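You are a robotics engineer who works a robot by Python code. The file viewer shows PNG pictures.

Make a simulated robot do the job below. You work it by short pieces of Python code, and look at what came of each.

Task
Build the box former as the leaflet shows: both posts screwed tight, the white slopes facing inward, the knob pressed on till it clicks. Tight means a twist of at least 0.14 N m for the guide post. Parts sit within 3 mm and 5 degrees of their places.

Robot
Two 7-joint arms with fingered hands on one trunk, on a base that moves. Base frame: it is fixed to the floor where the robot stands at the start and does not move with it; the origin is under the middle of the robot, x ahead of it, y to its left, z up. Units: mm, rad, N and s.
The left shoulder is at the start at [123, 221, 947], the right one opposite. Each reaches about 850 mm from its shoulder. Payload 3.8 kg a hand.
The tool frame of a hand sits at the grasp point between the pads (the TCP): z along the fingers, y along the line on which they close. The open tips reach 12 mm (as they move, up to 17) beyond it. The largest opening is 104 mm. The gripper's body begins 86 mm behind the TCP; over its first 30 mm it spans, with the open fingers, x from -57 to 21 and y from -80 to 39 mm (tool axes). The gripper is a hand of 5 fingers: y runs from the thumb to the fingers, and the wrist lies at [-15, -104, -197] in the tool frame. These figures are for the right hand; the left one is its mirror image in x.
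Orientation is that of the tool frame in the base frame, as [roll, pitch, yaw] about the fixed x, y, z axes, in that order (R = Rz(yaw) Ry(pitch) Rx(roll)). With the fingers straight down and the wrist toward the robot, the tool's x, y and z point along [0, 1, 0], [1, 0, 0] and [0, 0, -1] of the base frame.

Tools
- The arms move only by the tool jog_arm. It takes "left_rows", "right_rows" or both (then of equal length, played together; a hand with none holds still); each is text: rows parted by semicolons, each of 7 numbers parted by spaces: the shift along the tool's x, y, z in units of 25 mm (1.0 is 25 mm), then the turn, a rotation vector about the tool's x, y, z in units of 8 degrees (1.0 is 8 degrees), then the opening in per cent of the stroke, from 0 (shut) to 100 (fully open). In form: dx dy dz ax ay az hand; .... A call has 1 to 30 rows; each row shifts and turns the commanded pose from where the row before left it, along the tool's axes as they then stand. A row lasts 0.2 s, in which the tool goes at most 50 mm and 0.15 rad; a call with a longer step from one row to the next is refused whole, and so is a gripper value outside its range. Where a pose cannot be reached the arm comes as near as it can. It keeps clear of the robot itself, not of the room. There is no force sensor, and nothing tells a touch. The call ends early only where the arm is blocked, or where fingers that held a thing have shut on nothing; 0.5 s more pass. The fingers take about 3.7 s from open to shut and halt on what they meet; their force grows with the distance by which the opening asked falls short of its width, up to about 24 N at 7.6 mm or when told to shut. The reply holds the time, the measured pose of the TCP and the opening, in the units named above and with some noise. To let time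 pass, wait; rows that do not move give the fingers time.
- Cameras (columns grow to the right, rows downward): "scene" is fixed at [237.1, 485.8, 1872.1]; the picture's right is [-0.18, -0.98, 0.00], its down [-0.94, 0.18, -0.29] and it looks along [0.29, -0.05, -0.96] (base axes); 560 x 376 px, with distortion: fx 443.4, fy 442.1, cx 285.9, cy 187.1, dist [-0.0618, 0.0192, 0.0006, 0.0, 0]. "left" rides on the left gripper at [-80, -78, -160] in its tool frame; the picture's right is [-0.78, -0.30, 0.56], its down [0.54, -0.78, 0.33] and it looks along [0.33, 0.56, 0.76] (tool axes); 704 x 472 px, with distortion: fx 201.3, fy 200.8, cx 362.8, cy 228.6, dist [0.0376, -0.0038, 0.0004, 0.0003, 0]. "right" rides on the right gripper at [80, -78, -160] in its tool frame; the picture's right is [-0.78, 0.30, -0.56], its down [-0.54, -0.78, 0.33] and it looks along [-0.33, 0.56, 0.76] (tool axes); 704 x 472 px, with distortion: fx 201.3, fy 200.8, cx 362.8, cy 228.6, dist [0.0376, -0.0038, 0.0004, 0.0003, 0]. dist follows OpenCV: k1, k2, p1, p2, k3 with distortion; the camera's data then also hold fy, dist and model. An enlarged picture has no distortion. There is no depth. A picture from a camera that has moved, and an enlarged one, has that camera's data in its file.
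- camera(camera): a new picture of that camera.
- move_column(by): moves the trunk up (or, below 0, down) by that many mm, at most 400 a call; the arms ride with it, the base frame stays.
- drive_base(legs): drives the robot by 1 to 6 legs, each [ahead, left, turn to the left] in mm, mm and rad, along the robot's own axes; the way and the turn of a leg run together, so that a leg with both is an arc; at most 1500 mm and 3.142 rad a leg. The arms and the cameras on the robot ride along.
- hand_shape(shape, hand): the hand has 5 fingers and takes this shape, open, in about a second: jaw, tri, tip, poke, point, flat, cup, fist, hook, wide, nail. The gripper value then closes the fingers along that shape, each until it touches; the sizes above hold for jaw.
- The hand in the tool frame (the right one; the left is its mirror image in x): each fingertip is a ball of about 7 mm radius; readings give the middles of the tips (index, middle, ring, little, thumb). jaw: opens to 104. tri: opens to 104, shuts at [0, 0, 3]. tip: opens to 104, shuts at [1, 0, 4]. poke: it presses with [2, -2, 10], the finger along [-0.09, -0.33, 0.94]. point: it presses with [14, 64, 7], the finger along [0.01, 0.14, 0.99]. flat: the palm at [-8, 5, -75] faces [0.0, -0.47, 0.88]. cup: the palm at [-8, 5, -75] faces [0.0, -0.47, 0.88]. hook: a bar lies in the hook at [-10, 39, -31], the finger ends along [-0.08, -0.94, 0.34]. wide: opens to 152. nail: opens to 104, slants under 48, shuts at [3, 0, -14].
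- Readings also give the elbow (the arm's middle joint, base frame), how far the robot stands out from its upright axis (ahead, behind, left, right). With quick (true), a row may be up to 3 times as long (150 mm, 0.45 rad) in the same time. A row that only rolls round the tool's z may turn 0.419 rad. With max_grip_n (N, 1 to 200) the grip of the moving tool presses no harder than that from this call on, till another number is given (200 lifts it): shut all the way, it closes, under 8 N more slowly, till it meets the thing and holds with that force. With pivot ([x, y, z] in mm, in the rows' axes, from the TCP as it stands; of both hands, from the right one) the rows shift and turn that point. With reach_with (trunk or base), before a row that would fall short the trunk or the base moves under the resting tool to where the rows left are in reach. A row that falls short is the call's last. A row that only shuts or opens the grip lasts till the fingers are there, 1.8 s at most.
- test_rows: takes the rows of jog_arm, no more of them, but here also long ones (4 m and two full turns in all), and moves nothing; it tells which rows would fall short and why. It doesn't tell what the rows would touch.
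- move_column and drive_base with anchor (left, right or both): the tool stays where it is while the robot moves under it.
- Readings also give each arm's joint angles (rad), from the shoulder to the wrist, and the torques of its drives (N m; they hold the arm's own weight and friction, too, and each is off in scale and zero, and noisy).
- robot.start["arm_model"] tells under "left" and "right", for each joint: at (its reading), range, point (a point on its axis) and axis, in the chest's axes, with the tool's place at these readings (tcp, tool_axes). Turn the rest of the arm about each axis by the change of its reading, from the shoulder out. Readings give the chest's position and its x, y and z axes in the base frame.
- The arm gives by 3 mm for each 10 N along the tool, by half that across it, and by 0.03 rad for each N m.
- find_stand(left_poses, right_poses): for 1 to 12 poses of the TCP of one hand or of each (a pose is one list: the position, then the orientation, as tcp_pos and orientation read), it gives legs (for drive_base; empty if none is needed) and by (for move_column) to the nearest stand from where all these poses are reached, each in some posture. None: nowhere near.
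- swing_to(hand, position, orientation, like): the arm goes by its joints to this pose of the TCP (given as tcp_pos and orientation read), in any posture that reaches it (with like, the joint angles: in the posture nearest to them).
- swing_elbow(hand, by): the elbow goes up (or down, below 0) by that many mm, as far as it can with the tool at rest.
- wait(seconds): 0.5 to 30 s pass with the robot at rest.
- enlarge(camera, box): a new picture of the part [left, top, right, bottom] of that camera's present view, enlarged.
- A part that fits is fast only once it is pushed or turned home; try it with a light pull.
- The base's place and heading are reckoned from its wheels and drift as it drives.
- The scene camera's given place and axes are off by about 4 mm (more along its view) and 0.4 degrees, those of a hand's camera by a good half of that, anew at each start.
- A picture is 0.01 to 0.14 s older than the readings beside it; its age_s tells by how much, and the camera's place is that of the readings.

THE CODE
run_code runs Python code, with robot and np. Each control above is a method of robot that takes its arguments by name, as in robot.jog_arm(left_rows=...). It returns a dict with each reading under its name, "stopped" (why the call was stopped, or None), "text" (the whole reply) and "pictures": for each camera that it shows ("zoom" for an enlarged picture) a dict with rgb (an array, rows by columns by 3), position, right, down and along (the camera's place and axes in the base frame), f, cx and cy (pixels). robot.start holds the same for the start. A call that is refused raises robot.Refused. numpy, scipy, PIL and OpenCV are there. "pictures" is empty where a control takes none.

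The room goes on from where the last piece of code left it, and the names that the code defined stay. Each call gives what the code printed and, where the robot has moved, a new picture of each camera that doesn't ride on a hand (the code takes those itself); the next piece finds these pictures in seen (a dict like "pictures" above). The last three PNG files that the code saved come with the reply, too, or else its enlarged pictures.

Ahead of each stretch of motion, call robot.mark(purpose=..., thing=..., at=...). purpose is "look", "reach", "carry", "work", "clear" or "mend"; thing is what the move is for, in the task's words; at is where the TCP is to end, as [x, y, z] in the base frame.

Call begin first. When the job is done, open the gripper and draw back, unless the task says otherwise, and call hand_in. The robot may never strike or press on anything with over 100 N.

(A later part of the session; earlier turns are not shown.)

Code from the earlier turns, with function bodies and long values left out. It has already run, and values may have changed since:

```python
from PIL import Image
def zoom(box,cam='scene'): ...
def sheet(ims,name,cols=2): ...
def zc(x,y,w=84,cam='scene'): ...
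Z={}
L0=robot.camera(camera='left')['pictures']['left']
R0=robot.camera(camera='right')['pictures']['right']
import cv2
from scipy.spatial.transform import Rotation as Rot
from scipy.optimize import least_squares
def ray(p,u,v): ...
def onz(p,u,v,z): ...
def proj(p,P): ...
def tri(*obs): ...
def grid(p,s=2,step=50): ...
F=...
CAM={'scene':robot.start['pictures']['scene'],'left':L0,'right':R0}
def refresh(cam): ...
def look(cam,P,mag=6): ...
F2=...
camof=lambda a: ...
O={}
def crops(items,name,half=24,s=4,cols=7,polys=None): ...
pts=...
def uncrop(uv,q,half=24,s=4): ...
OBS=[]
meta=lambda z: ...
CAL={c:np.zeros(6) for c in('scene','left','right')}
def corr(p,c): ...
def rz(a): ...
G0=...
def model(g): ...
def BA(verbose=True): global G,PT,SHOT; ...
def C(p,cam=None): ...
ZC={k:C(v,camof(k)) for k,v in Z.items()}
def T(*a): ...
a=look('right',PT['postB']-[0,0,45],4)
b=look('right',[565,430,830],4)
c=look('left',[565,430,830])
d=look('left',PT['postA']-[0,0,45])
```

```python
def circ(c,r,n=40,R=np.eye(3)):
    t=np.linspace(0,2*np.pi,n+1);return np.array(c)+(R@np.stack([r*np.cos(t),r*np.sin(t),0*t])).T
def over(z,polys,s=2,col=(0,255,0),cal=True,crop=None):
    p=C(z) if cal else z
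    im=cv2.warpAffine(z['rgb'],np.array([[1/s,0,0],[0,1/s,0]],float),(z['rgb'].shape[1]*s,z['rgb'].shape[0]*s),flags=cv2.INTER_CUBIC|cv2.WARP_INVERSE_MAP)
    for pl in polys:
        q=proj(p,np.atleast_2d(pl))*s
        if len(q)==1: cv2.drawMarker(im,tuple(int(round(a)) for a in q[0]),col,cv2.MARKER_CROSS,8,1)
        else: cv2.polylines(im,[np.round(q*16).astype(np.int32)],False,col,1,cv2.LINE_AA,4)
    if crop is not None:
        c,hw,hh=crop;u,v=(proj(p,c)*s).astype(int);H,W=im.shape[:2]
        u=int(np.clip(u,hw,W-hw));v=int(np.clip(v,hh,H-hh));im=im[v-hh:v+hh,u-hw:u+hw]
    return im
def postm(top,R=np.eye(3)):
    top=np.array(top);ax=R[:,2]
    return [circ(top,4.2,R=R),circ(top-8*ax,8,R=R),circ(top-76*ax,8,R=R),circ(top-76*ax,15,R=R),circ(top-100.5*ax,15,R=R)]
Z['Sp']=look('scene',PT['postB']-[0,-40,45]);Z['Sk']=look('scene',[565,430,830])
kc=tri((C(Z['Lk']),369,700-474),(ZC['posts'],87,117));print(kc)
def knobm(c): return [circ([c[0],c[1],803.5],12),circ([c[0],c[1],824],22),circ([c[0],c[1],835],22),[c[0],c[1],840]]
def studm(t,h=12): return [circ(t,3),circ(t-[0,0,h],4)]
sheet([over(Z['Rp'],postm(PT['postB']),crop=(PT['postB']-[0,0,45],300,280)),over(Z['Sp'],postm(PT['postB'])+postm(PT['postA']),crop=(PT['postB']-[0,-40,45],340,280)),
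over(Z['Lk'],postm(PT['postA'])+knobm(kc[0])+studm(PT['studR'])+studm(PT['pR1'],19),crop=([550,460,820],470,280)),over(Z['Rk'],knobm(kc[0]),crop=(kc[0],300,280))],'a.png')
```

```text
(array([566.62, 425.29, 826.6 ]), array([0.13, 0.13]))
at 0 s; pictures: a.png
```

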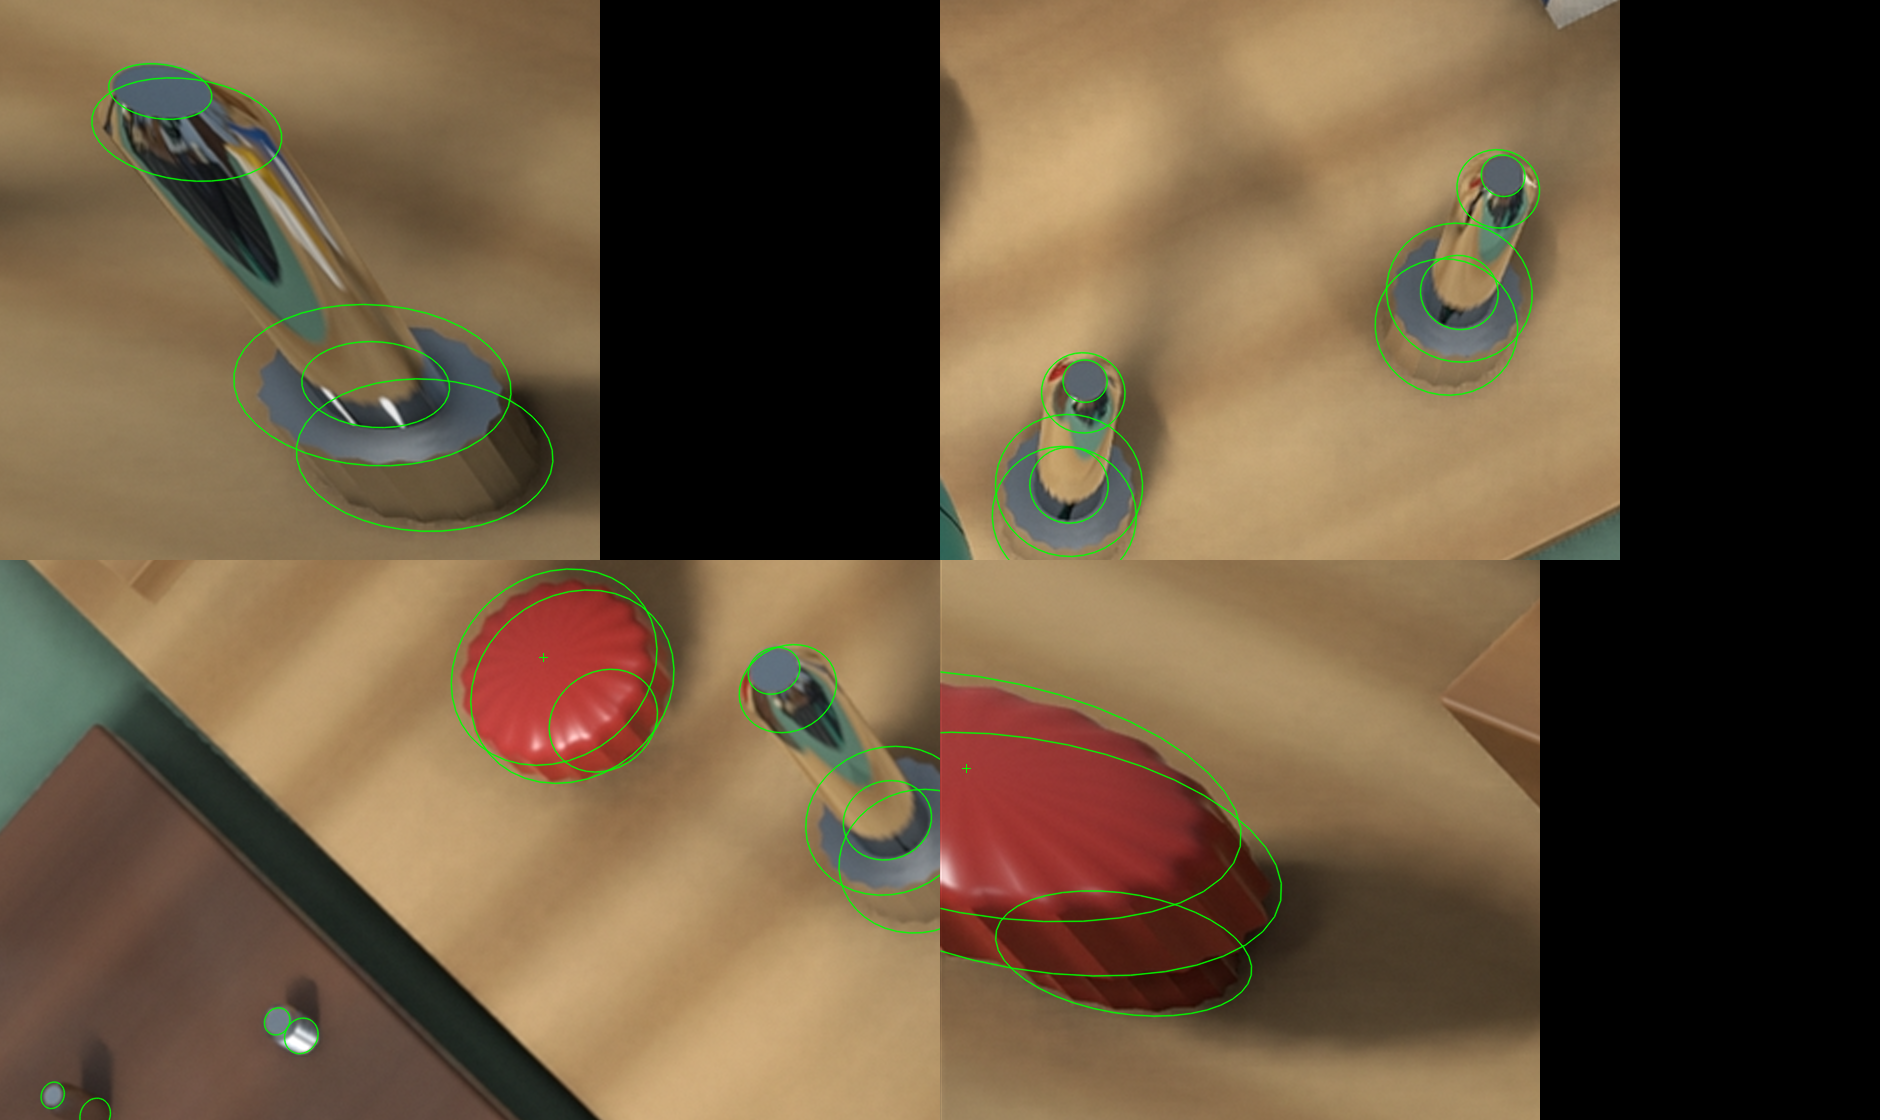

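```python
AM=robot.start['arm_model']
ST=dict(robot.start)
def chest(st=None):
    st=st or ST
    return np.array(st['chest position']),np.array(st['chest axes']).T
def fk(q,side='left',ch=None,full=False):
    m=AM[side];R=np.eye(3);t=np.zeros(3);ax=[];pt=[]
    for i in range(7):
        a=np.array(m['axis'][i]);a/=np.linalg.norm(a);p=np.array(m['point'][i])
        ax.append(R@a);pt.append(R@p+t)
        Ri=cv2.Rodrigues(a*(q[i]-m['at'][i]))[0]
        t=t+R@(p-Ri@p);R=R@Ri
    cp,cR=ch or chest()
    P=cR@(R@np.array(m['tcp'])+t)+cp;RR=cR@R@np.array(m['tool_axes']).T
    if full: return P,RR,np.array(ax)@cR.T,np.array(pt)@cR.T+cp
    return P,RR
def ik(P,R,q0,side='left',ch=None,it=60):
    lo,hi=np.array(AM[side]['range']).T;q=np.clip(np.array(q0,float),lo+.02,hi-.02)
    for k in range(it):
        p,r,ax,pt=fk(q,side,ch,True)
        e=np.r_[(P-p)/300,cv2.Rodrigues(R@r.T)[0].ravel()]
        J=np.vstack([np.cross(ax,p-pt).T/300,ax.T])
        n=np.linalg.norm(e)
        if n<1e-3 and k>3: return q,True
        if n>.3:e*=.3/n
        w=np.ones(7)
        g=-0.05*((2*q-lo-hi)/(hi-lo))**5 if k<it-15 else np.zeros(7)
        for _ in range(3):
            Jw=J*w;Ji=Jw.T@np.linalg.inv(Jw@Jw.T+1e-4*np.eye(6))
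            dq=Ji@e+(np.diag(w)-Ji@Jw)@g
            bad=((q+dq<lo+.02)|(q+dq>hi-.02))&(w>0)
            if not bad.any():break
            w[bad]=0
        q=np.clip(q+dq,lo+.02,hi-.02)
    return q,False
RD=np.array([[0,1,0],[1,0,0],[0,0,-1.]]).T
def Rt(psi,tx=0,ty=0): return rz(np.radians(psi))@RD@Rot.from_euler('XY',[tx,ty],degrees=True).as_matrix()
q0=np.array(ST['left_joint angles']);print(fk(q0))
def yawrange(P,ch=None,tx=0):
    P=np.array(P,float)
    for s in (0,30,-30,60):
        q,ok=ik(P,Rt(s,tx),q0,ch=ch,it=120)
        if ok:break
    if not ok:return None
    out=[]
    for d in(-10,10):
        a=s;qq=q
        while abs(a)<300:
            q2,ok=ik(P,Rt(a+d,tx),qq,ch=ch)
            if not ok:break
            a+=d;qq=q2
        out.append(a)
    return out
places=dict(studL=PT['studL']+[0,0,40],studR=PT['studR']+[0,0,40],A=PT['postA']-[0,0,50],B=PT['postB']-[0,0,50],b1=[624,205,830],b2=[825,262,830],y1=[555,183,830],y2=[773,476,830],punch=[693,350,875],knob=[567,425,830],mid=[492,645,960])
cp,cR=chest()
for k,v in places.items(): print(k,np.round(v),yawrange(v),yawrange(v,(cp+[0,0,150],cR)))
z=zoom([470,85,560,185]);Image.fromarray(z['rgb']).resize((1120,750),Image.BICUBIC).save('a.png')
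z=zoom([280,160,430,360],'left');Image.fromarray(z['rgb']).resize((1408,948),Image.BICUBIC).save('b.png')
```

```text
(array([ 383.92,  455.85, 1125.96]), array([[ 0.,  1.,  0.],
       [ 1., -0.,  0.],
       [ 0.,  0., -1.]]))
studL [450. 777. 868.] [10, 130] [0, 140]
studR [534. 514. 868.] [-100, 160] [-150, 170]
A [502. 388. 854.] [-180, 150] [-190, 130]
B [528. 301. 854.] [-190, 130] [-210, 120]
b1 [624 205 830] [-120, 70] [-120, 70]
b2 [825 262 830] None None
y1 [555 183 830] [-160, 80] [-150, 80]
y2 [773 476 830] [0, 50] [0, 50]
punch [693 350 875] [-70, 80] [-80, 90]
knob [567 425 830] [-130, 160] [-170, 150]
mid [492 645 960] [-40, 150] [-60, 170]
at 0 s; pictures: a.png, b.png
```

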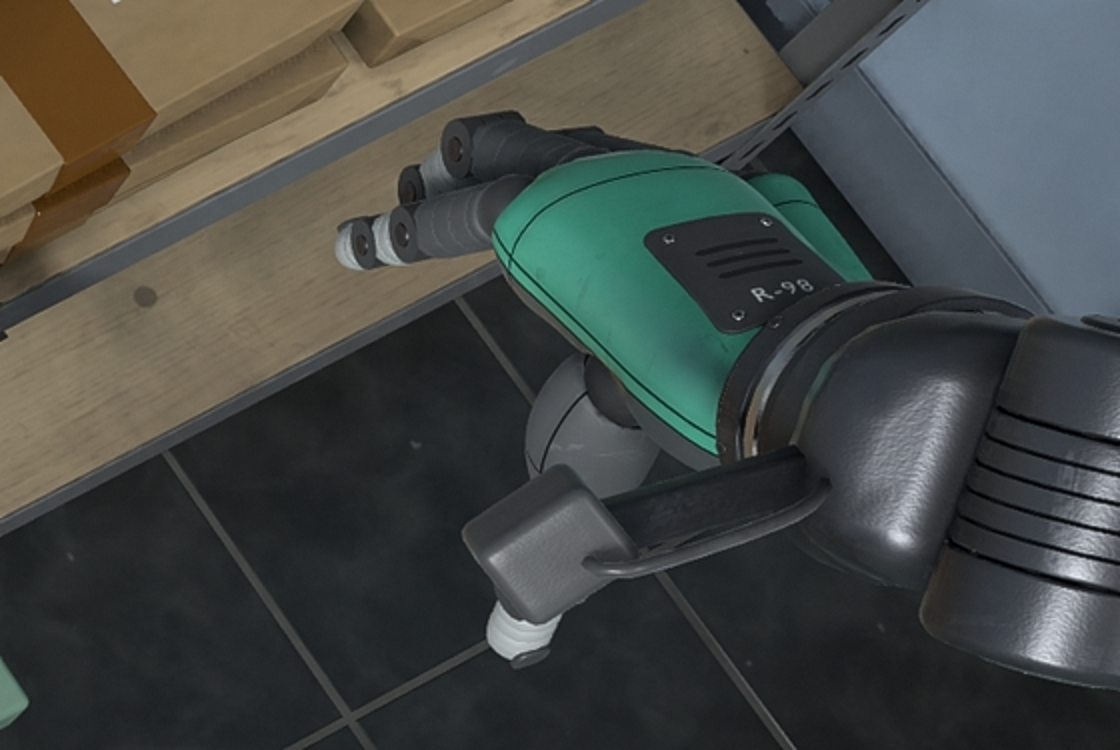

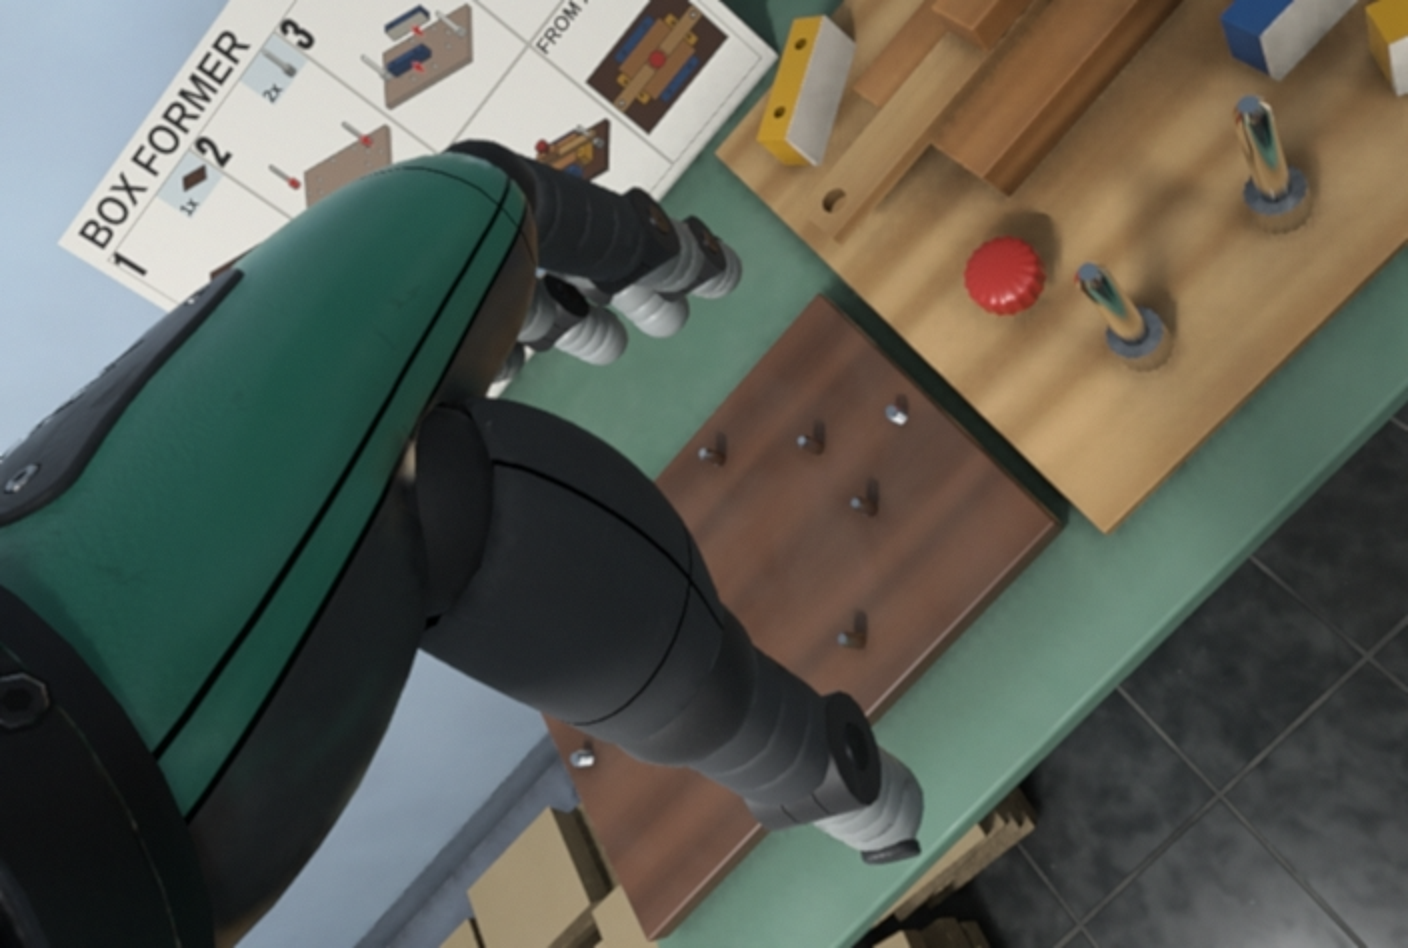

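```python
def eul(R): return [float(a) for a in Rot.from_matrix(R).as_euler('xyz')]
def pose(P,R): return [float(a) for a in P]+eul(R)
print(robot.find_stand(left_poses=[pose([825,262,828],Rt(15))])['text'])
print(robot.find_stand(left_poses=[pose([825,262,828],Rt(15)),pose([825,262,950],Rt(15)),pose([773,476,830],Rt(-41)),pose(PT['studL']+[0,0,50],Rt(-40)),pose(PT['studL']+[0,0,50],Rt(140)),pose([555,183,830],Rt(78))])['text'])
S=C(CAM['scene'],'scene');Lc=C(L0,'left');Rc=C(R0,'right')
print('table corners',onz(S,431,180,800),onz(S,168,319,800),onz(S,100,161,800))
print('base front',[onz(S,*a,250) for a in[(356,340),(365,315),(400,298),(460,291)]], onz(S,343,333,60))
print('base by tri',[onz(Lc,a[0]/2,a[1]/2,250) for a in [(1187,690),(1220,635),(1400,572),(1250,800),(1400,910)]],onz(Lc,1143/2,700/2,60))
print('boxes',[onz(S,*a,0) for a in[(181,350),(170,320)]])
print('leaflet',onz(S,246,96,800),onz(S,100,161,800),tri((S,28,60),(Lc,436/2,418/2)))
# rack upright: intersect vertical planes
def vline(*obs):
    A=[];b=[]
    for p,u,v in obs:
        o,d=ray(p,u,v);n=np.array([-d[1],d[0]]);n/=np.linalg.norm(n);A.append(n);b.append(n@o[:2])
    return np.linalg.lstsq(np.array(A),np.array(b),rcond=None)[0]
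print('upright left edge',vline((S,420,50),(Lc,1005/2,100/2),(Rc,350,100)),'right edge',vline((S,440,55),(Lc,1075/2,100/2),(Rc,390,112)))
print('shelf edge',tri((S,437,60),(Rc,360,150)))
```

```text
legs: [[150.0, 0.0, 0.0]]
by: 0.0
legs: [[150.0, 150.0, 0.0]]
by: 0.0
table corners [506.87  60.84 800.  ] [287.92 756.43 800.  ] [712.95 890.14 800.  ]
base front [array([127.64, 260.11, 250.  ]), array([204.32, 210.21, 250.  ]), array([238.31,  73.72, 250.  ]), array([ 221.11, -146.18,  250.  ])] [150.12 278.12  60.  ]
base by tri [array([169.89, 234.69, 250.  ]), array([222.28, 147.96, 250.  ]), array([231.72, -63.05, 250.  ]), array([ 41.15, 267.47, 250.  ]), array([-71.39, 218.81, 250.  ])] [148.09 277.42  60.  ]
boxes [array([198.81, 922.96,   0.  ]), array([322.53, 953.31,   0.  ])]
leaflet [828.42 487.17 800.  ] [712.95 890.14 800.  ] (array([ 862.37,  933.13, 1060.78]), array([3.12, 3.12]))
upright left edge [720.94 111.65] right edge [709.3   60.24]
shelf edge (array([734.82,  47.01, 981.82]), array([10.13, 10.13]))
at 0 s; pictures: scene
```

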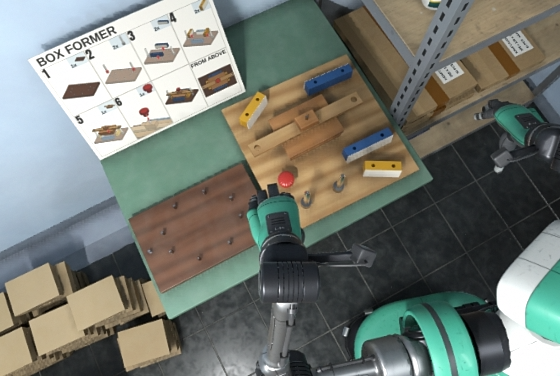

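```python
def chs(x,y,h,dz=0):
    R=rz(np.radians(h));return (R@cp+[x,y,dz],R@cR)
import time
t=time.time()
for s in [(30,130,-20),(20,190,-25),(100,150,0),(50,250,10)]:
    ch=chs(*s);print(s,'sh',(ch[1]@[39.6,221,0]+ch[0]).round(),'rtcp',(rz(np.radians(s[2]))@[503,18,1046]+[s[0],s[1],0]).round())
    print({k:yawrange(v,ch) for k,v in places.items()})
print(time.time()-t)
```

```text
(30, 130, -20) sh [221. 296. 947.] rtcp [ 509.  -25. 1046.]
{'studL': [-50, 190], 'studR': [-100, 60], 'A': [-130, -20], 'B': [-220, -30], 'b1': [-220, 110], 'b2': [-80, 70], 'y1': [-240, 90], 'y2': [-70, 130], 'punch': [-140, 130], 'knob': [-120, 50], 'mid': [-80, 170]}
(20, 190, -25) sh [225. 338. 947.] rtcp [ 483.   -6. 1046.]
{'studL': [-80, 210], 'studR': [-110, 50], 'A': None, 'B': [50, 110], 'b1': [-210, 100], 'b2': [-90, 70], 'y1': [-240, 90], 'y2': [-90, 130], 'punch': [-150, 130], 'knob': [-130, 40], 'mid': [-90, 150]}
(100, 150, 0) sh [223. 371. 947.] rtcp [ 603.  168. 1046.]
{'studL': [-60, 100], 'studR': [-190, 140], 'A': None, 'B': [30, 70], 'b1': [-130, 10], 'b2': [-40, -20], 'y1': [-140, 0], 'y2': [-90, 90], 'punch': [-130, 70], 'knob': [-210, 120], 'mid': [-60, 50]}
(50, 250, 10) sh [132. 489. 947.] rtcp [ 542.  355. 1046.]
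{'studL': [-150, 170], 'studR': [-160, 80], 'A': [-130, 30], 'B': [-90, -30], 'b1': None, 'b2': None, 'y1': None, 'y2': None, 'punch': None, 'knob': [-120, 40], 'mid': [-120, 110]}
2.4286551475524902
at 0 s; pictures: none, as the robot has not moved
```

```python
places['Ahi']=PT['postA']+[0,0,30];places['b2hi']=[800,280,920];places['near']=[424,624,850];places['midhi']=[492,645,1000];places['Bhi']=[528,301,930]
for s in [(0,0,0),(10,70,-10),(20,70,-12),(10,100,-12),(0,100,-15),(10,70,-10,100),(20,190,-25,200),(30,130,-20,150)]:
    ch=chs(*s);print(s,'sh',(ch[1]@[39.6,221,0]+ch[0]).round(),'rtcp',(rz(np.radians(s[2]))@[503,18,1046]+[s[0],s[1],0]).round())
    print({k:yawrange(v,ch) for k,v in places.items()})
```

```text
(0, 0, 0) sh [123. 221. 947.] rtcp [ 503.   18. 1046.]
{'studL': [10, 130], 'studR': [-100, 160], 'A': [-180, 150], 'B': [-190, 130], 'b1': [-120, 70], 'b2': None, 'y1': [-160, 80], 'y2': [0, 50], 'punch': [-70, 80], 'knob': [-130, 160], 'mid': [-40, 150], 'Ahi': [-130, 130], 'b2hi': None, 'near': [-90, 100], 'midhi': [-30, 140], 'Bhi': [-140, 110]}
(10, 70, -10) sh [169. 266. 947.] rtcp [ 508.    0. 1046.]
{'studL': [-30, 120], 'studR': [-150, 70], 'A': [-200, 50], 'B': [-210, 120], 'b1': [-160, 80], 'b2': [-50, 30], 'y1': [-200, 90], 'y2': [-40, 90], 'punch': [-110, 110], 'knob': [-180, 160], 'mid': [-40, 70], 'Ahi': [-170, 30], 'b2hi': [-50, 40], 'near': [-70, 90], 'midhi': [-20, 60], 'Bhi': [-170, 120]}
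(20, 70, -12) sh [186. 261. 947.] rtcp [ 516.  -17. 1046.]
{'studL': [-30, 110], 'studR': [-90, 70], 'A': [-200, 50], 'B': [-210, 120], 'b1': [-180, 100], 'b2': [-60, 50], 'y1': [-230, 100], 'y2': [-50, 100], 'punch': [-120, 110], 'knob': [-180, 160], 'mid': [-70, 170], 'Ahi': [-100, 30], 'b2hi': [-60, 60], 'near': [-140, 210], 'midhi': [-60, 160], 'Bhi': [-180, 120]}
(10, 100, -12) sh [176. 291. 947.] rtcp [ 506.   13. 1046.]
{'studL': [-40, 110], 'studR': [-160, 60], 'A': [-200, 40], 'B': [-210, 120], 'b1': [-160, 80], 'b2': [-50, 30], 'y1': [-190, 80], 'y2': [-50, 100], 'punch': [-120, 100], 'knob': [-190, 150], 'mid': [-50, 60], 'Ahi': [-180, 30], 'b2hi': [-60, 40], 'near': [-80, 90], 'midhi': [-70, 150], 'Bhi': [-170, 110]}
(0, 100, -15) sh [176. 282. 947.] rtcp [ 491.  -13. 1046.]
{'studL': [-30, 110], 'studR': [-90, 60], 'A': [-200, 50], 'B': [-210, 120], 'b1': [-170, 90], 'b2': [-50, 40], 'y1': [-210, 100], 'y2': [-50, 100], 'punch': [-120, 110], 'knob': [-190, 160], 'mid': [-70, 170], 'Ahi': [-180, 30], 'b2hi': [-60, 50], 'near': [-150, 200], 'midhi': [-60, 150], 'Bhi': [-180, 120]}
(10, 70, -10, 100) sh [ 169.  266. 1047.] rtcp [ 508.    0. 1046.]
{'studL': [-30, 170], 'studR': [-170, 90], 'A': [-210, 10], 'B': [-220, 0], 'b1': [-170, 100], 'b2': [-50, 40], 'y1': [-230, 90], 'y2': [-40, 90], 'punch': [-120, 120], 'knob': [-190, 130], 'mid': [-70, 90], 'Ahi': [-200, 50], 'b2hi': [-60, 50], 'near': [-100, 120], 'midhi': [-60, 80], 'Bhi': [-210, 120]}
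(20, 190, -25, 200) sh [ 225.  338. 1147.] rtcp [ 483.   -6. 1046.]
{'studL': [-300, 220], 'studR': [-200, 250], 'A': None, 'B': [50, 80], 'b1': [-230, 90], 'b2': [-70, 60], 'y1': [-300, 70], 'y2': [-80, 130], 'punch': [-200, 120], 'knob': [-220, 110], 'mid': [-110, 100], 'Ahi': None, 'b2hi': [-100, 90], 'near': None, 'midhi': [-90, 90], 'Bhi': None}
(30, 130, -20, 150) sh [ 221.  296. 1097.] rtcp [ 509.  -25. 1046.]
{'studL': [-70, 210], 'studR': [-150, 90], 'A': [-220, -30], 'B': [60, 90], 'b1': [-230, 100], 'b2': [-80, 70], 'y1': [-60, 80], 'y2': [-80, 130], 'punch': [-190, 130], 'knob': [-200, 120], 'mid': [-80, 90], 'Ahi': None, 'b2hi': [-100, 90], 'near': [-130, 130], 'midhi': [-140, 210], 'Bhi': None}
at 0 s; pictures: none, as the robot has not moved
```

```python
def Rof(e): return Rot.from_euler('xyz',e).as_matrix()
CMD=[np.array(ST['left_tcp_pos']),Rof(ST['left_orientation']),100.]
def rows_from(poses,start=None):
    P,R=(start or CMD)[:2];out=[]
    for P2,R2,g in poses:
        d=R.T@(np.array(P2)-P)/25;a=np.degrees(Rot.from_matrix(R.T@R2).as_rotvec())/8
        out.append(' '.join(f'{x:.4f}' for x in np.r_[d,a])+f' {g:.1f}');P,R=np.array(P2,float),R2
    return '; '.join(out)
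def test(ps): 
    r=robot.test_rows(left_rows=rows_from([(np.array(p,float),R,100) for p,R in ps]));return r['text']
print(test([([825,262,930],Rt(15)),([825,262,828],Rt(15))]))
print(test([([773,476,930],Rt(-41)),([773,476,828],Rt(-41))]))
print(test([([773,476,930],Rt(48)),([773,476,828],Rt(48))]))
for k in('studL','studR'):
    P=places[k]
    print(k,test([(P,Rt(a)) for a in range(60,220,15)]))
    print(k,test([(P,Rt(a)) for a in range(60,-180,-15)]))
```

```text
left hand would fall short: row 1, 2 (row 1: joint 2 at its end (1 is at the shoulder); short by 65.0 mm and 0.017 rad; another posture of the arm reaches the last pose; with reach_with the robot looks for a place from which the rows are in reach)
left fingertips at the last pose, as now bent (base frame): [[883.0, 270.0, 826.0], [879.0, 287.0, 825.0], [876.0, 303.0, 829.0], [869.0, 317.0, 848.0], [768.0, 245.0, 827.0]]
left hand would fall short: row 1, 2 (row 1: the arm is stretched; short by 92.0 mm and 0.157 rad; no clear posture reaches the last pose from here; it does with the base 200.0 mm ahead and 0.0 to the left; it does with the tool turned by [0.401, -0.349, 0.0] rad about the base axes; with reach_with the robot looks for a place from which the rows are in reach)
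left fingertips at the last pose, as now bent (base frame): [[813.0, 432.0, 826.0], [825.0, 444.0, 825.0], [837.0, 456.0, 829.0], [844.0, 470.0, 848.0], [729.0, 513.0, 827.0]]
left hand would fall short: row 1 (row 1: joint 2 at its end (1 is at the shoulder); short by 18.0 mm and 0.035 rad; another posture of the arm reaches the last pose; with reach_with the robot looks for a place from which the rows are in reach)
left fingertips at the last pose, as now bent (base frame): [[816.0, 514.0, 826.0], [804.0, 526.0, 825.0], [792.0, 538.0, 829.0], [779.0, 546.0, 848.0], [734.0, 431.0, 827.0]]
studL left hand would fall short: row 7, 8, 9, 10, 11 (row 7: the arm is stretched; short by 0.0 mm and 0.262 rad; no clear posture reaches the last pose from here; it does with the base 141.0 mm ahead and 141.0 to the left; with reach_with the robot looks for a place from which the rows are in reach)
left fingertips at the last pose, as now bent (base frame): [[397.0, 752.0, 865.0], [405.0, 736.0, 864.0], [412.0, 721.0, 868.0], [422.0, 710.0, 887.0], [501.0, 805.0, 867.0]]
studL left hand would fall short: row 6, 7, 8, 9, 10, 11, 12, 13, 14, 15, 16 (row 6: the arm is stretched; short by 0.0 mm and 0.262 rad; no clear posture reaches the last pose from here; it does with the base 141.0 mm ahead and 141.0 to the left; with reach_with the robot looks for a place from which the rows are in reach)
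left fingertips at the last pose, as now bent (base frame): [[393.0, 766.0, 865.0], [396.0, 750.0, 864.0], [399.0, 733.0, 868.0], [406.0, 719.0, 887.0], [507.0, 791.0, 867.0]]
studR left hand would fall short: row 9, 10, 11 (row 9: joint 2, 6 at its end (1 is at the shoulder); short by 2.0 mm and 0.07 rad; no clear posture reaches the last pose from here; it does with the base 100.0 mm ahead and 0.0 to the left; it does with the tool turned by [0.14, -0.227, 0.0] rad about the base axes; with reach_with the robot looks for a place from which the rows are in reach)
left fingertips at the last pose, as now bent (base frame): [[480.0, 489.0, 866.0], [488.0, 473.0, 865.0], [496.0, 458.0, 869.0], [506.0, 447.0, 888.0], [585.0, 542.0, 867.0]]
studR left hand would fall short: row 13, 14, 15, 16 (row 13: joint 5, 6 at its end (1 is at the shoulder); short by 1.0 mm and 0.209 rad; no clear posture reaches the last pose from here; it does with the base 100.0 mm ahead and 0.0 to the left; it does with the tool turned by [0.07, -0.244, 0.0] rad about the base axes; with reach_with the robot looks for a place from which the rows are in reach)
left fingertips at the last pose, as now bent (base frame): [[476.0, 503.0, 865.0], [480.0, 487.0, 864.0], [483.0, 470.0, 869.0], [490.0, 456.0, 888.0], [591.0, 528.0, 867.0]]
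at 0 s; pictures: scene
```

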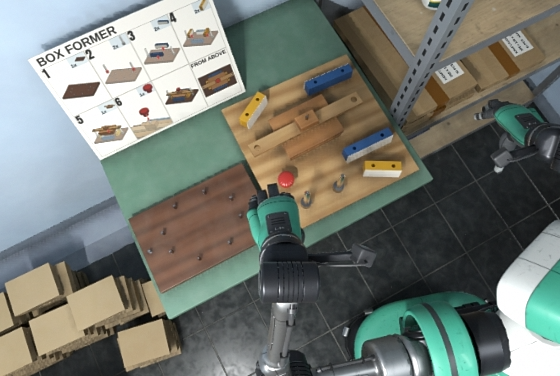

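```python
m=AM['left'];AX=np.array(m['axis']);AX/=np.linalg.norm(AX,axis=1)[:,None];PTS=np.array(m['point']);AT=np.array(m['at']);LO,HI=np.array(m['range']).T
SH=PTS[1];WR=PTS[5];EL=PTS[3];R0t=np.array(m['tool_axes']).T;WT=R0t.T@(WR-np.array(m['tcp']))
rod=lambda a,t:cv2.Rodrigues(a*t)[0]
q4s=np.linspace(0.2,2.51,300);d4=np.array([np.linalg.norm(EL+rod(AX[3],q-AT[3])@(WR-EL)-SH) for q in q4s])
def ang(a,u,v):
    u=u-a*(a@u);v=v-a*(a@v);return np.arctan2(a@np.cross(u,v),u@v)
def dec3(R,a,b,c):
    v=R@c;ab=a@b;al=(ab*(b@c)-a@v)/(ab*ab-1);be=(ab*(a@v)-b@c)/(ab*ab-1);n=np.cross(a,b)
    g2=(1-al*al-be*be-2*al*be*ab)/(n@n);out=[]
    for s in(1,-1):
        z=al*a+be*b+s*np.sqrt(max(g2,0))*n;t2=ang(b,c,z);t1=ang(a,z,v)
        R3=(rod(a,t1)@rod(b,t2)).T@R;out.append(np.array([t1,t2,ang(c,b,R3@b)]))
    return out
def wrap(q,i): 
    mid=(LO[i]+HI[i])/2;return (q-mid+np.pi)%(2*np.pi)-np.pi+mid
def aik(P,R,ch,sw=range(-180,180,10)):
    cp,cR=ch;Rc=cR.T@R;W=cR.T@(np.array(P)-cp)+Rc@WT;d=np.linalg.norm(W-SH)
    if d>d4[0]-2 or d<d4[-1]:return []
    q4=np.interp(-d,-d4,q4s);R4=rod(AX[3],q4-AT[3]);w0=(EL+R4@(WR-EL)-SH)/d;n=(W-SH)/d
    c=np.cross(w0,n);Ra=rod(c/np.linalg.norm(c),np.arccos(np.clip(w0@n,-1,1)))
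    s0=ang(n,cR.T@[0,0,-1.],Ra@(EL-SH));out=[]
    for s in sw:
        Rs=rod(n,np.radians(s)-s0)@Ra;el=cR@(SH+Rs@(EL-SH))+cp
        for a in dec3(Rs,*AX[:3]):
            for b in dec3((Rs@R4).T@Rc@R0t.T,*AX[4:]):
                q=wrap(np.r_[a,q4-AT[3],b]+AT,np.arange(7));mg=np.minimum(q-LO,HI-q).min()
                if mg>0: out.append((mg,s,q,el))
    return out
for o in aik(CMD[0],CMD[1],chest(),range(0,180,2))[:4]:print(o)
def best(P,R,ch):
    o=[x for x in aik(P,R,ch,range(50,171,10)) if x[2][1]<1.45 and x[2][5]<0 and x[3][2]>900]
    return max(o,key=lambda x:x[0]) if o else None
req=[('A',[502,388,870],0),('B',[528,301,870],0),('Bhi',[528,301,930],0),('sL-',[450,777,885],-30),('sL+',[450,777,885],150),('sLm',[450,777,885],70),('sR-',[534,514,885],-70),('sR+',[534,514,885],110),('sRm',[534,514,885],40),('b1',[624,205,830],16),('b2',[825,262,830],15),('near',[424,624,850],18),('nearhi',[424,624,950],18),('y1',[555,183,830],-12),('y1L',[555,183,830],78),('y2',[773,476,830],48),('y2L',[773,476,830],-41),('yR',[520,558,860],-72),('yL',[464,732,860],108),('pu',[492,645,1000],18)]
for s in [(0,0,0),(40,40,0),(50,80,-5),(60,100,-8),(100,100,0),(100,40,0),(100,100,0,120),(40,40,0,120)]:
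    ch=chs(*s);print(s,' '.join(f"{n}:{(lambda b:'--' if b is None else '%.2f'%b[0])(best(P,Rt(a),ch))}" for n,P,a in req))
```

```text
(np.float64(0.0016454325743704423), 46, array([ 0.52,  1.77,  0.99,  1.58,  1.77, -2.01,  0.2 ]), array([ 129.9 ,  502.12, 1031.4 ]))
(np.float64(0.0017560287951816633), 46, array([ 0.52,  1.77,  0.99,  1.58, -1.37,  2.01, -2.94]), array([ 129.9 ,  502.12, 1031.4 ]))
(np.float64(0.02461006421620371), 48, array([ 0.62,  1.79,  0.87,  1.58,  1.79, -1.98,  0.19]), array([ 123.78,  501.26, 1034.55]))
(np.float64(0.024720660437014708), 48, array([ 0.62,  1.79,  0.87,  1.58, -1.35,  1.98, -2.95]), array([ 123.78,  501.26, 1034.55]))
(0, 0, 0) A:0.37 B:0.32 Bhi:0.42 sL-:-- sL+:-- sLm:0.42 sR-:0.25 sR+:-- sRm:-- b1:0.55 b2:0.66 near:0.33 nearhi:0.30 y1:0.34 y1L:0.20 y2:0.64 y2L:-- yR:0.21 yL:0.22 pu:--
(40, 40, 0) A:0.18 B:0.15 Bhi:0.26 sL-:-- sL+:0.01 sLm:0.37 sR-:0.14 sR+:-- sRm:0.28 b1:0.46 b2:0.76 near:0.30 nearhi:0.27 y1:0.21 y1L:0.20 y2:0.65 y2L:-- yR:0.08 yL:-- pu:--
(50, 80, -5) A:0.05 B:0.04 Bhi:0.16 sL-:-- sL+:-- sLm:0.31 sR-:0.17 sR+:-- sRm:0.22 b1:0.38 b2:0.70 near:0.26 nearhi:0.23 y1:0.13 y1L:0.19 y2:0.54 y2L:0.74 yR:0.21 yL:-- pu:0.20
(60, 100, -8) A:-- B:-- Bhi:0.10 sL-:0.12 sL+:-- sLm:0.28 sR-:0.28 sR+:-- sRm:0.19 b1:0.32 b2:0.67 near:0.24 nearhi:0.20 y1:0.07 y1L:0.17 y2:0.49 y2L:0.73 yR:0.22 yL:-- pu:0.18
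(100, 100, 0) A:-- B:-- Bhi:0.07 sL-:0.21 sL+:-- sLm:0.21 sR-:0.31 sR+:-- sRm:0.15 b1:0.31 b2:0.70 near:0.06 nearhi:0.25 y1:0.06 y1L:0.22 y2:0.54 y2L:0.76 yR:0.25 yL:-- pu:0.16
(100, 40, 0) A:0.02 B:-- Bhi:0.09 sL-:-- sL+:-- sLm:0.36 sR-:0.12 sR+:-- sRm:0.28 b1:0.24 b2:0.68 near:0.25 nearhi:0.24 y1:-- y1L:0.14 y2:0.54 y2L:0.73 yR:0.16 yL:0.02 pu:0.22
(100, 100, 0, 120) A:-- B:-- Bhi:-- sL-:0.44 sL+:-- sLm:0.50 sR-:0.52 sR+:-- sRm:0.04 b1:0.28 b2:0.77 near:0.19 nearhi:0.22 y1:0.03 y1L:0.16 y2:0.69 y2L:0.93 yR:0.49 yL:0.14 pu:0.44
(40, 40, 0, 120) A:0.09 B:0.06 Bhi:0.08 sL-:0.33 sL+:0.14 sLm:0.62 sR-:0.37 sR+:0.07 sRm:0.35 b1:0.43 b2:0.92 near:0.49 nearhi:0.52 y1:0.18 y1L:0.27 y2:0.76 y2L:0.41 yR:0.40 yL:0.26 pu:0.50
at 0 s; pictures: none, as the robot has not moved
```

```python
import re
def tshift(s,seq):
    R=rz(np.radians(s[2])).T
    ps=[(R@(np.array(P,float)-[s[0],s[1],0]),Rt(a-s[2])) for P,a in seq]
    try:t=test(ps).split('\n')[0]
    except robot.Refused as e:return str(e)
    mm=re.search(r'short: row ([\d, ]+)\(([^;]*)',t)
    if not mm:return 'ok'
    return str([(seq[int(i)-1][0][:2],seq[int(i)-1][1]) for i in mm.group(1).split(',')][:3])+mm.group(2)
A_=[502,388,860];B_=[528,301,860];sL=[450,777,875];sR=[534,514,875]
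for s in [(0,0,0),(40,40,0),(60,60,-6),(50,100,-8),(90,90,-10)]:
    print(s)
    print('  ',tshift(s,[(A_,0),([502,388,920],0)]+[(sL,a) for a in range(60,220,15)]))
    print('  ',tshift(s,[(A_,0),([502,388,920],0)]+[(sL,a) for a in range(120,-120,-15)]))
    print('  ',tshift(s,[(B_,0),([528,301,920],0)]+[(sR,a) for a in range(60,220,15)]))
    print('  ',tshift(s,[(B_,0),([528,301,920],0)]+[(sR,a) for a in range(120,-180,-15)]))
    print('  ',tshift(s,[([624,205,930],16),([624,205,830],16),([624,205,950],16),([560,667,950],18),([560,667,845],18),([560,667,950],18),([825,262,930],15),([825,262,830],15),([424,624,950],18),([424,624,845],18)]))
    print('  ',tshift(s,[([555,183,930],-12),([555,183,830],-12),([555,183,950],-12),([520,558,950],-72),([520,558,845],-72),([520,558,950],-72),([773,476,930],48),([773,476,830],48),([773,476,830],-41),([464,732,950],108),([464,732,845],108),([693,350,875],18),([693,350,990],18),([492,645,990],18)]))
```

```text
(0, 0, 0)
   [([450, 777], 150), ([450, 777], 165), ([450, 777], 180)]row 9: the arm is stretched
   [([450, 777], -15), ([450, 777], -30), ([450, 777], -45)]row 12: the arm is stretched
   [([534, 514], 180), ([534, 514], 195), ([534, 514], 210)]row 11: joint 2, 6 at its end (1 is at the shoulder)
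   [([534, 514], -120), ([534, 514], -135), ([534, 514], -150)]row 19: joint 3, 6 at its end (1 is at the shoulder)
   [([825, 262], 15), ([825, 262], 15)]row 7: joint 2 at its end (1 is at the shoulder)
   [([773, 476], 48), ([773, 476], -41), ([464, 732], 108)]row 7: joint 2 at its end (1 is at the shoulder)
(40, 40, 0)
   [([450, 777], 180), ([450, 777], 195), ([450, 777], 210)]row 11: joint 6 at its end (1 is at the shoulder)
   [([450, 777], -45), ([450, 777], -60), ([450, 777], -75)]row 14: the arm is stretched
   [([534, 514], 195), ([534, 514], 210)]row 12: joint 2, 7 at its end (1 is at the shoulder)
   [([534, 514], -135), ([534, 514], -150), ([534, 514], -165)]row 20: joint 3, 6 at its end (1 is at the shoulder)
   [([825, 262], 15), ([825, 262], 15)]row 7: joint 2 at its end (1 is at the shoulder)
   ok
(60, 60, -6)
   [([450, 777], 195), ([450, 777], 210)]row 12: joint 6 at its end (1 is at the shoulder)
   [([450, 777], -45), ([450, 777], -60), ([450, 777], -75)]row 14: joint 6 at its end (1 is at the shoulder)
   [([534, 514], 195), ([534, 514], 210)]row 12: joint 2, 7 at its end (1 is at the shoulder)
   [([534, 514], -105)]row 18: joint 6 at its end (1 is at the shoulder)
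   ok
   [([520, 558], -72), ([520, 558], -72), ([464, 732], 108)]row 4: joint 6 at its end (1 is at the shoulder)
(50, 100, -8)
   [([502, 388], 0), ([450, 777], 120), ([450, 777], 135)]row 1: joint 4 at its end (1 is at the shoulder)
   [([502, 388], 0), ([450, 777], 120), ([450, 777], -60)]row 1: joint 4 at its end (1 is at the shoulder)
   [([528, 301], 0), ([534, 514], 195), ([534, 514], 210)]row 1: joint 4 at its end (1 is at the shoulder)
   [([528, 301], 0), ([534, 514], -120)]row 1: joint 4 at its end (1 is at the shoulder)
   ok
   [([464, 732], 108), ([464, 732], 108)]row 10: joint 1, 6 at its end (1 is at the shoulder)
(90, 90, -10)
   [([502, 388], 0), ([502, 388], 0), ([450, 777], 210)]row 1: joint 4 at its end (1 is at the shoulder)
   [([502, 388], 0), ([502, 388], 0), ([450, 777], -75)]row 1: joint 4 at its end (1 is at the shoulder)
   [([528, 301], 0), ([528, 301], 0), ([534, 514], 60)]row 1: joint 4 at its end (1 is at the shoulder)
   [([528, 301], 0), ([528, 301], 0), ([534, 514], 120)]row 1: joint 4 at its end (1 is at the shoulder)
   ok
   [([555, 183], -12)]row 2: joint 4 at its end (1 is at the shoulder)
at 0 s; pictures: scene
```

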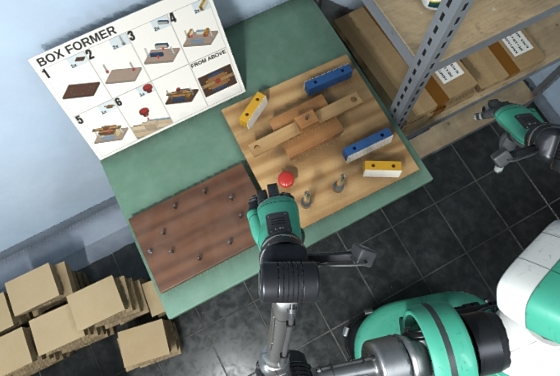

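```python
def dens(seq,n=3):
    out=[seq[0]]
    for (P,a),(Q,b) in zip(seq,seq[1:]):
        k=n if np.linalg.norm(np.array(P)-Q)>150 else 1
        for i in range(1,k+1): out.append(([int(x) for x in np.array(P)+(np.array(Q)-P)*i/k],round(a+(b-a)*i/k)))
    return out
for s in [(45,45,0),(55,40,0),(55,55,-3),(60,40,-3),(70,50,0),(40,60,-6)]:
    print(s)
    print('  ',tshift(s,[(A_,0),([502,388,920],0)]+[(sL,a) for a in list(range(60,170,15))+list(range(150,-50,-15))]))
    print('  ',tshift(s,[(B_,0),([528,301,920],0)]+[(sR,a) for a in list(range(60,170,15))+list(range(150,-110,-15))]))
    print('  ',tshift(s,dens([([624,205,930],16),([624,205,830],16),([624,205,950],16),([560,667,950],18),([560,667,845],18),([560,667,950],18),([825,262,930],15),([825,262,830],15),([825,262,930],15),([424,624,950],18),([424,624,845],18)])))
    print('  ',tshift(s,dens([([555,250,930],78),([555,250,830],78),([520,558,950],18),([520,558,845],18),([520,558,950],18),([773,476,900],-41),([773,476,830],-41),([773,476,900],-41),([464,732,950],18),([464,732,845],18),([693,350,875],18),([693,350,990],18),([492,645,990],18)])))
```

```text
(45, 45, 0)
   [([450, 777], -45)]row 24: the arm is stretched
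   ok
   [([825, 262], 15), ([825, 262], 15), ([825, 262], 15)]row 11: joint 2 at its end (1 is at the shoulder)
   [([773, 476], -41)]row 12: joint 2 at its end (1 is at the shoulder)
(55, 40, 0)
   [([450, 777], -45)]row 24: the arm is stretched
   ok
   [([825, 262], 15), ([825, 262], 15), ([825, 262], 15)]row 11: joint 2 at its end (1 is at the shoulder)
   ok
(55, 55, -3)
   [([450, 777], -45)]row 24: joint 6 at its end (1 is at the shoulder)
   ok
   ok
   ok
(60, 40, -3)
   [([450, 777], -45)]row 24: the arm is stretched
   ok
   ok
   ok
(70, 50, 0)
   [([450, 777], -45)]row 24: joint 6 at its end (1 is at the shoulder)
   ok
   [([825, 262], 15), ([825, 262], 15)]row 11: joint 2 at its end (1 is at the shoulder)
   ok
(40, 60, -6)
   [([450, 777], -45)]row 24: joint 6 at its end (1 is at the shoulder)
   [([534, 514], -105)]row 28: joint 6 at its end (1 is at the shoulder)
   ok
   ok
at 0 s; pictures: scene
```

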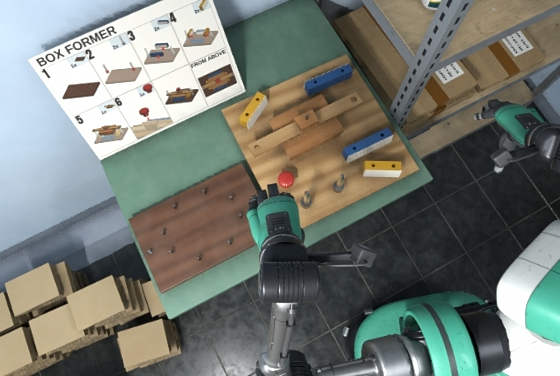

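```python
LOG=[]
def upd(r,show=True):
    ST.update({k:v for k,v in r.items() if k not in('pictures',)});LOG.append({k:v for k,v in r.items() if k!='pictures'})
    if show: print(r['text'])
    return r
robot.mark(purpose='reach',thing='guide post',at=[502,388,862])
r=upd(robot.drive_base(legs=[[59,53,-0.07]]))
r=upd(robot.hand_shape(shape='tri',hand='left'))
refresh('left');refresh('right');refresh('scene')
Image.fromarray(CAM['left']['rgb']).resize((1408,944),Image.LANCZOS).save('a.png')
```

```text
time: 1.3
left_tcp_pos: [472.3, 477.3, 1127.2]
left_orientation: [3.139, -0.002, 1.499]
left_width: 103.5
left_shape: jaw
left_fingertips: [[-5.7, 58.0, 2.4], [10.6, 59.3, 4.6], [28.2, 59.9, 0.1], [43.1, 55.9, -19.3], [0.4, -59.3, 2.0]]
left_joint angles: [0.536, 1.777, 0.97, 1.585, 1.773, -2.0, 0.201]
left_joint torques: [4.82, 8.8, 5.07, -0.48, -0.38, 0.99, -0.01]
left_elbow: [223.0, 539.2, 1030.9]
right_tcp_pos: [560.3, 31.5, 1048.6]
right_orientation: [3.139, -0.003, 1.502]
right_width: 103.7
right_shape: jaw
right_fingertips: [[6.1, 57.6, 4.0], [-11.3, 58.6, 3.7], [-27.6, 59.4, -0.5], [-43.3, 57.2, -19.0], [0.2, -58.6, 1.4]]
right_joint angles: [2.368, 0.276, -1.073, 1.658, -1.803, 2.004, -1.873]
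right_joint torques: [12.07, 0.7, 5.68, -2.06, -0.74, -0.44, -0.06]
right_elbow: [422.3, -252.8, 1071.8]
trunk travel left (down, up): [-58.0, 398.0]
robot x, y, heading: [59.3, 51.1, -0.065]
stands out: [577.0, 373.0, 561.0, 347.0]
chest position: [143.6, 43.6, 962.5]
chest axes: [[0.9152, -0.0637, -0.3978], [0.0698, 0.9976, 0.0009], [0.3968, -0.0286, 0.9175]]
time: 2.2
left_tcp_pos: [474.8, 478.2, 1125.2]
left_orientation: [3.141, 0.0, 1.501]
left_width: 102.3
left_shape: tri
left_fingertips: [[-8.5, 57.7, 2.5], [8.7, 59.4, 3.8], [24.9, -8.1, -50.0], [35.7, -9.4, -54.9], [0.4, -59.3, 2.0]]
left_joint angles: [0.536, 1.775, 0.97, 1.585, 1.773, -2.0, 0.201]
left_joint torques: [4.93, 9.81, 5.77, -0.66, -0.22, 0.85, -0.05]
left_elbow: [221.5, 541.7, 1031.9]
right_tcp_pos: [562.9, 33.9, 1046.9]
right_orientation: [-3.139, -0.001, 1.501]
right_width: 103.7
right_shape: jaw
right_fingertips: [[6.1, 57.6, 4.0], [-11.3, 58.6, 3.7], [-27.6, 59.4, -0.5], [-43.3, 57.2, -19.0], [0.2, -58.6, 1.4]]
right_joint angles: [2.37, 0.274, -1.073, 1.656, -1.803, 2.005, -1.874]
right_joint torques: [13.24, 0.79, 6.2, -2.25, -0.62, -0.25, -0.04]
right_elbow: [425.3, -252.7, 1069.4]
trunk travel left (down, up): [-58.0, 398.0]
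robot x, y, heading: [59.5, 51.2, -0.065]
stands out: [579.0, 374.0, 562.0, 346.0]
chest position: [147.0, 45.1, 963.8]
chest axes: [[0.9144, -0.0637, -0.3998], [0.0694, 0.9976, -0.0001], [0.3988, -0.0277, 0.9166]]
at 2 s; pictures: scene, a.png
```

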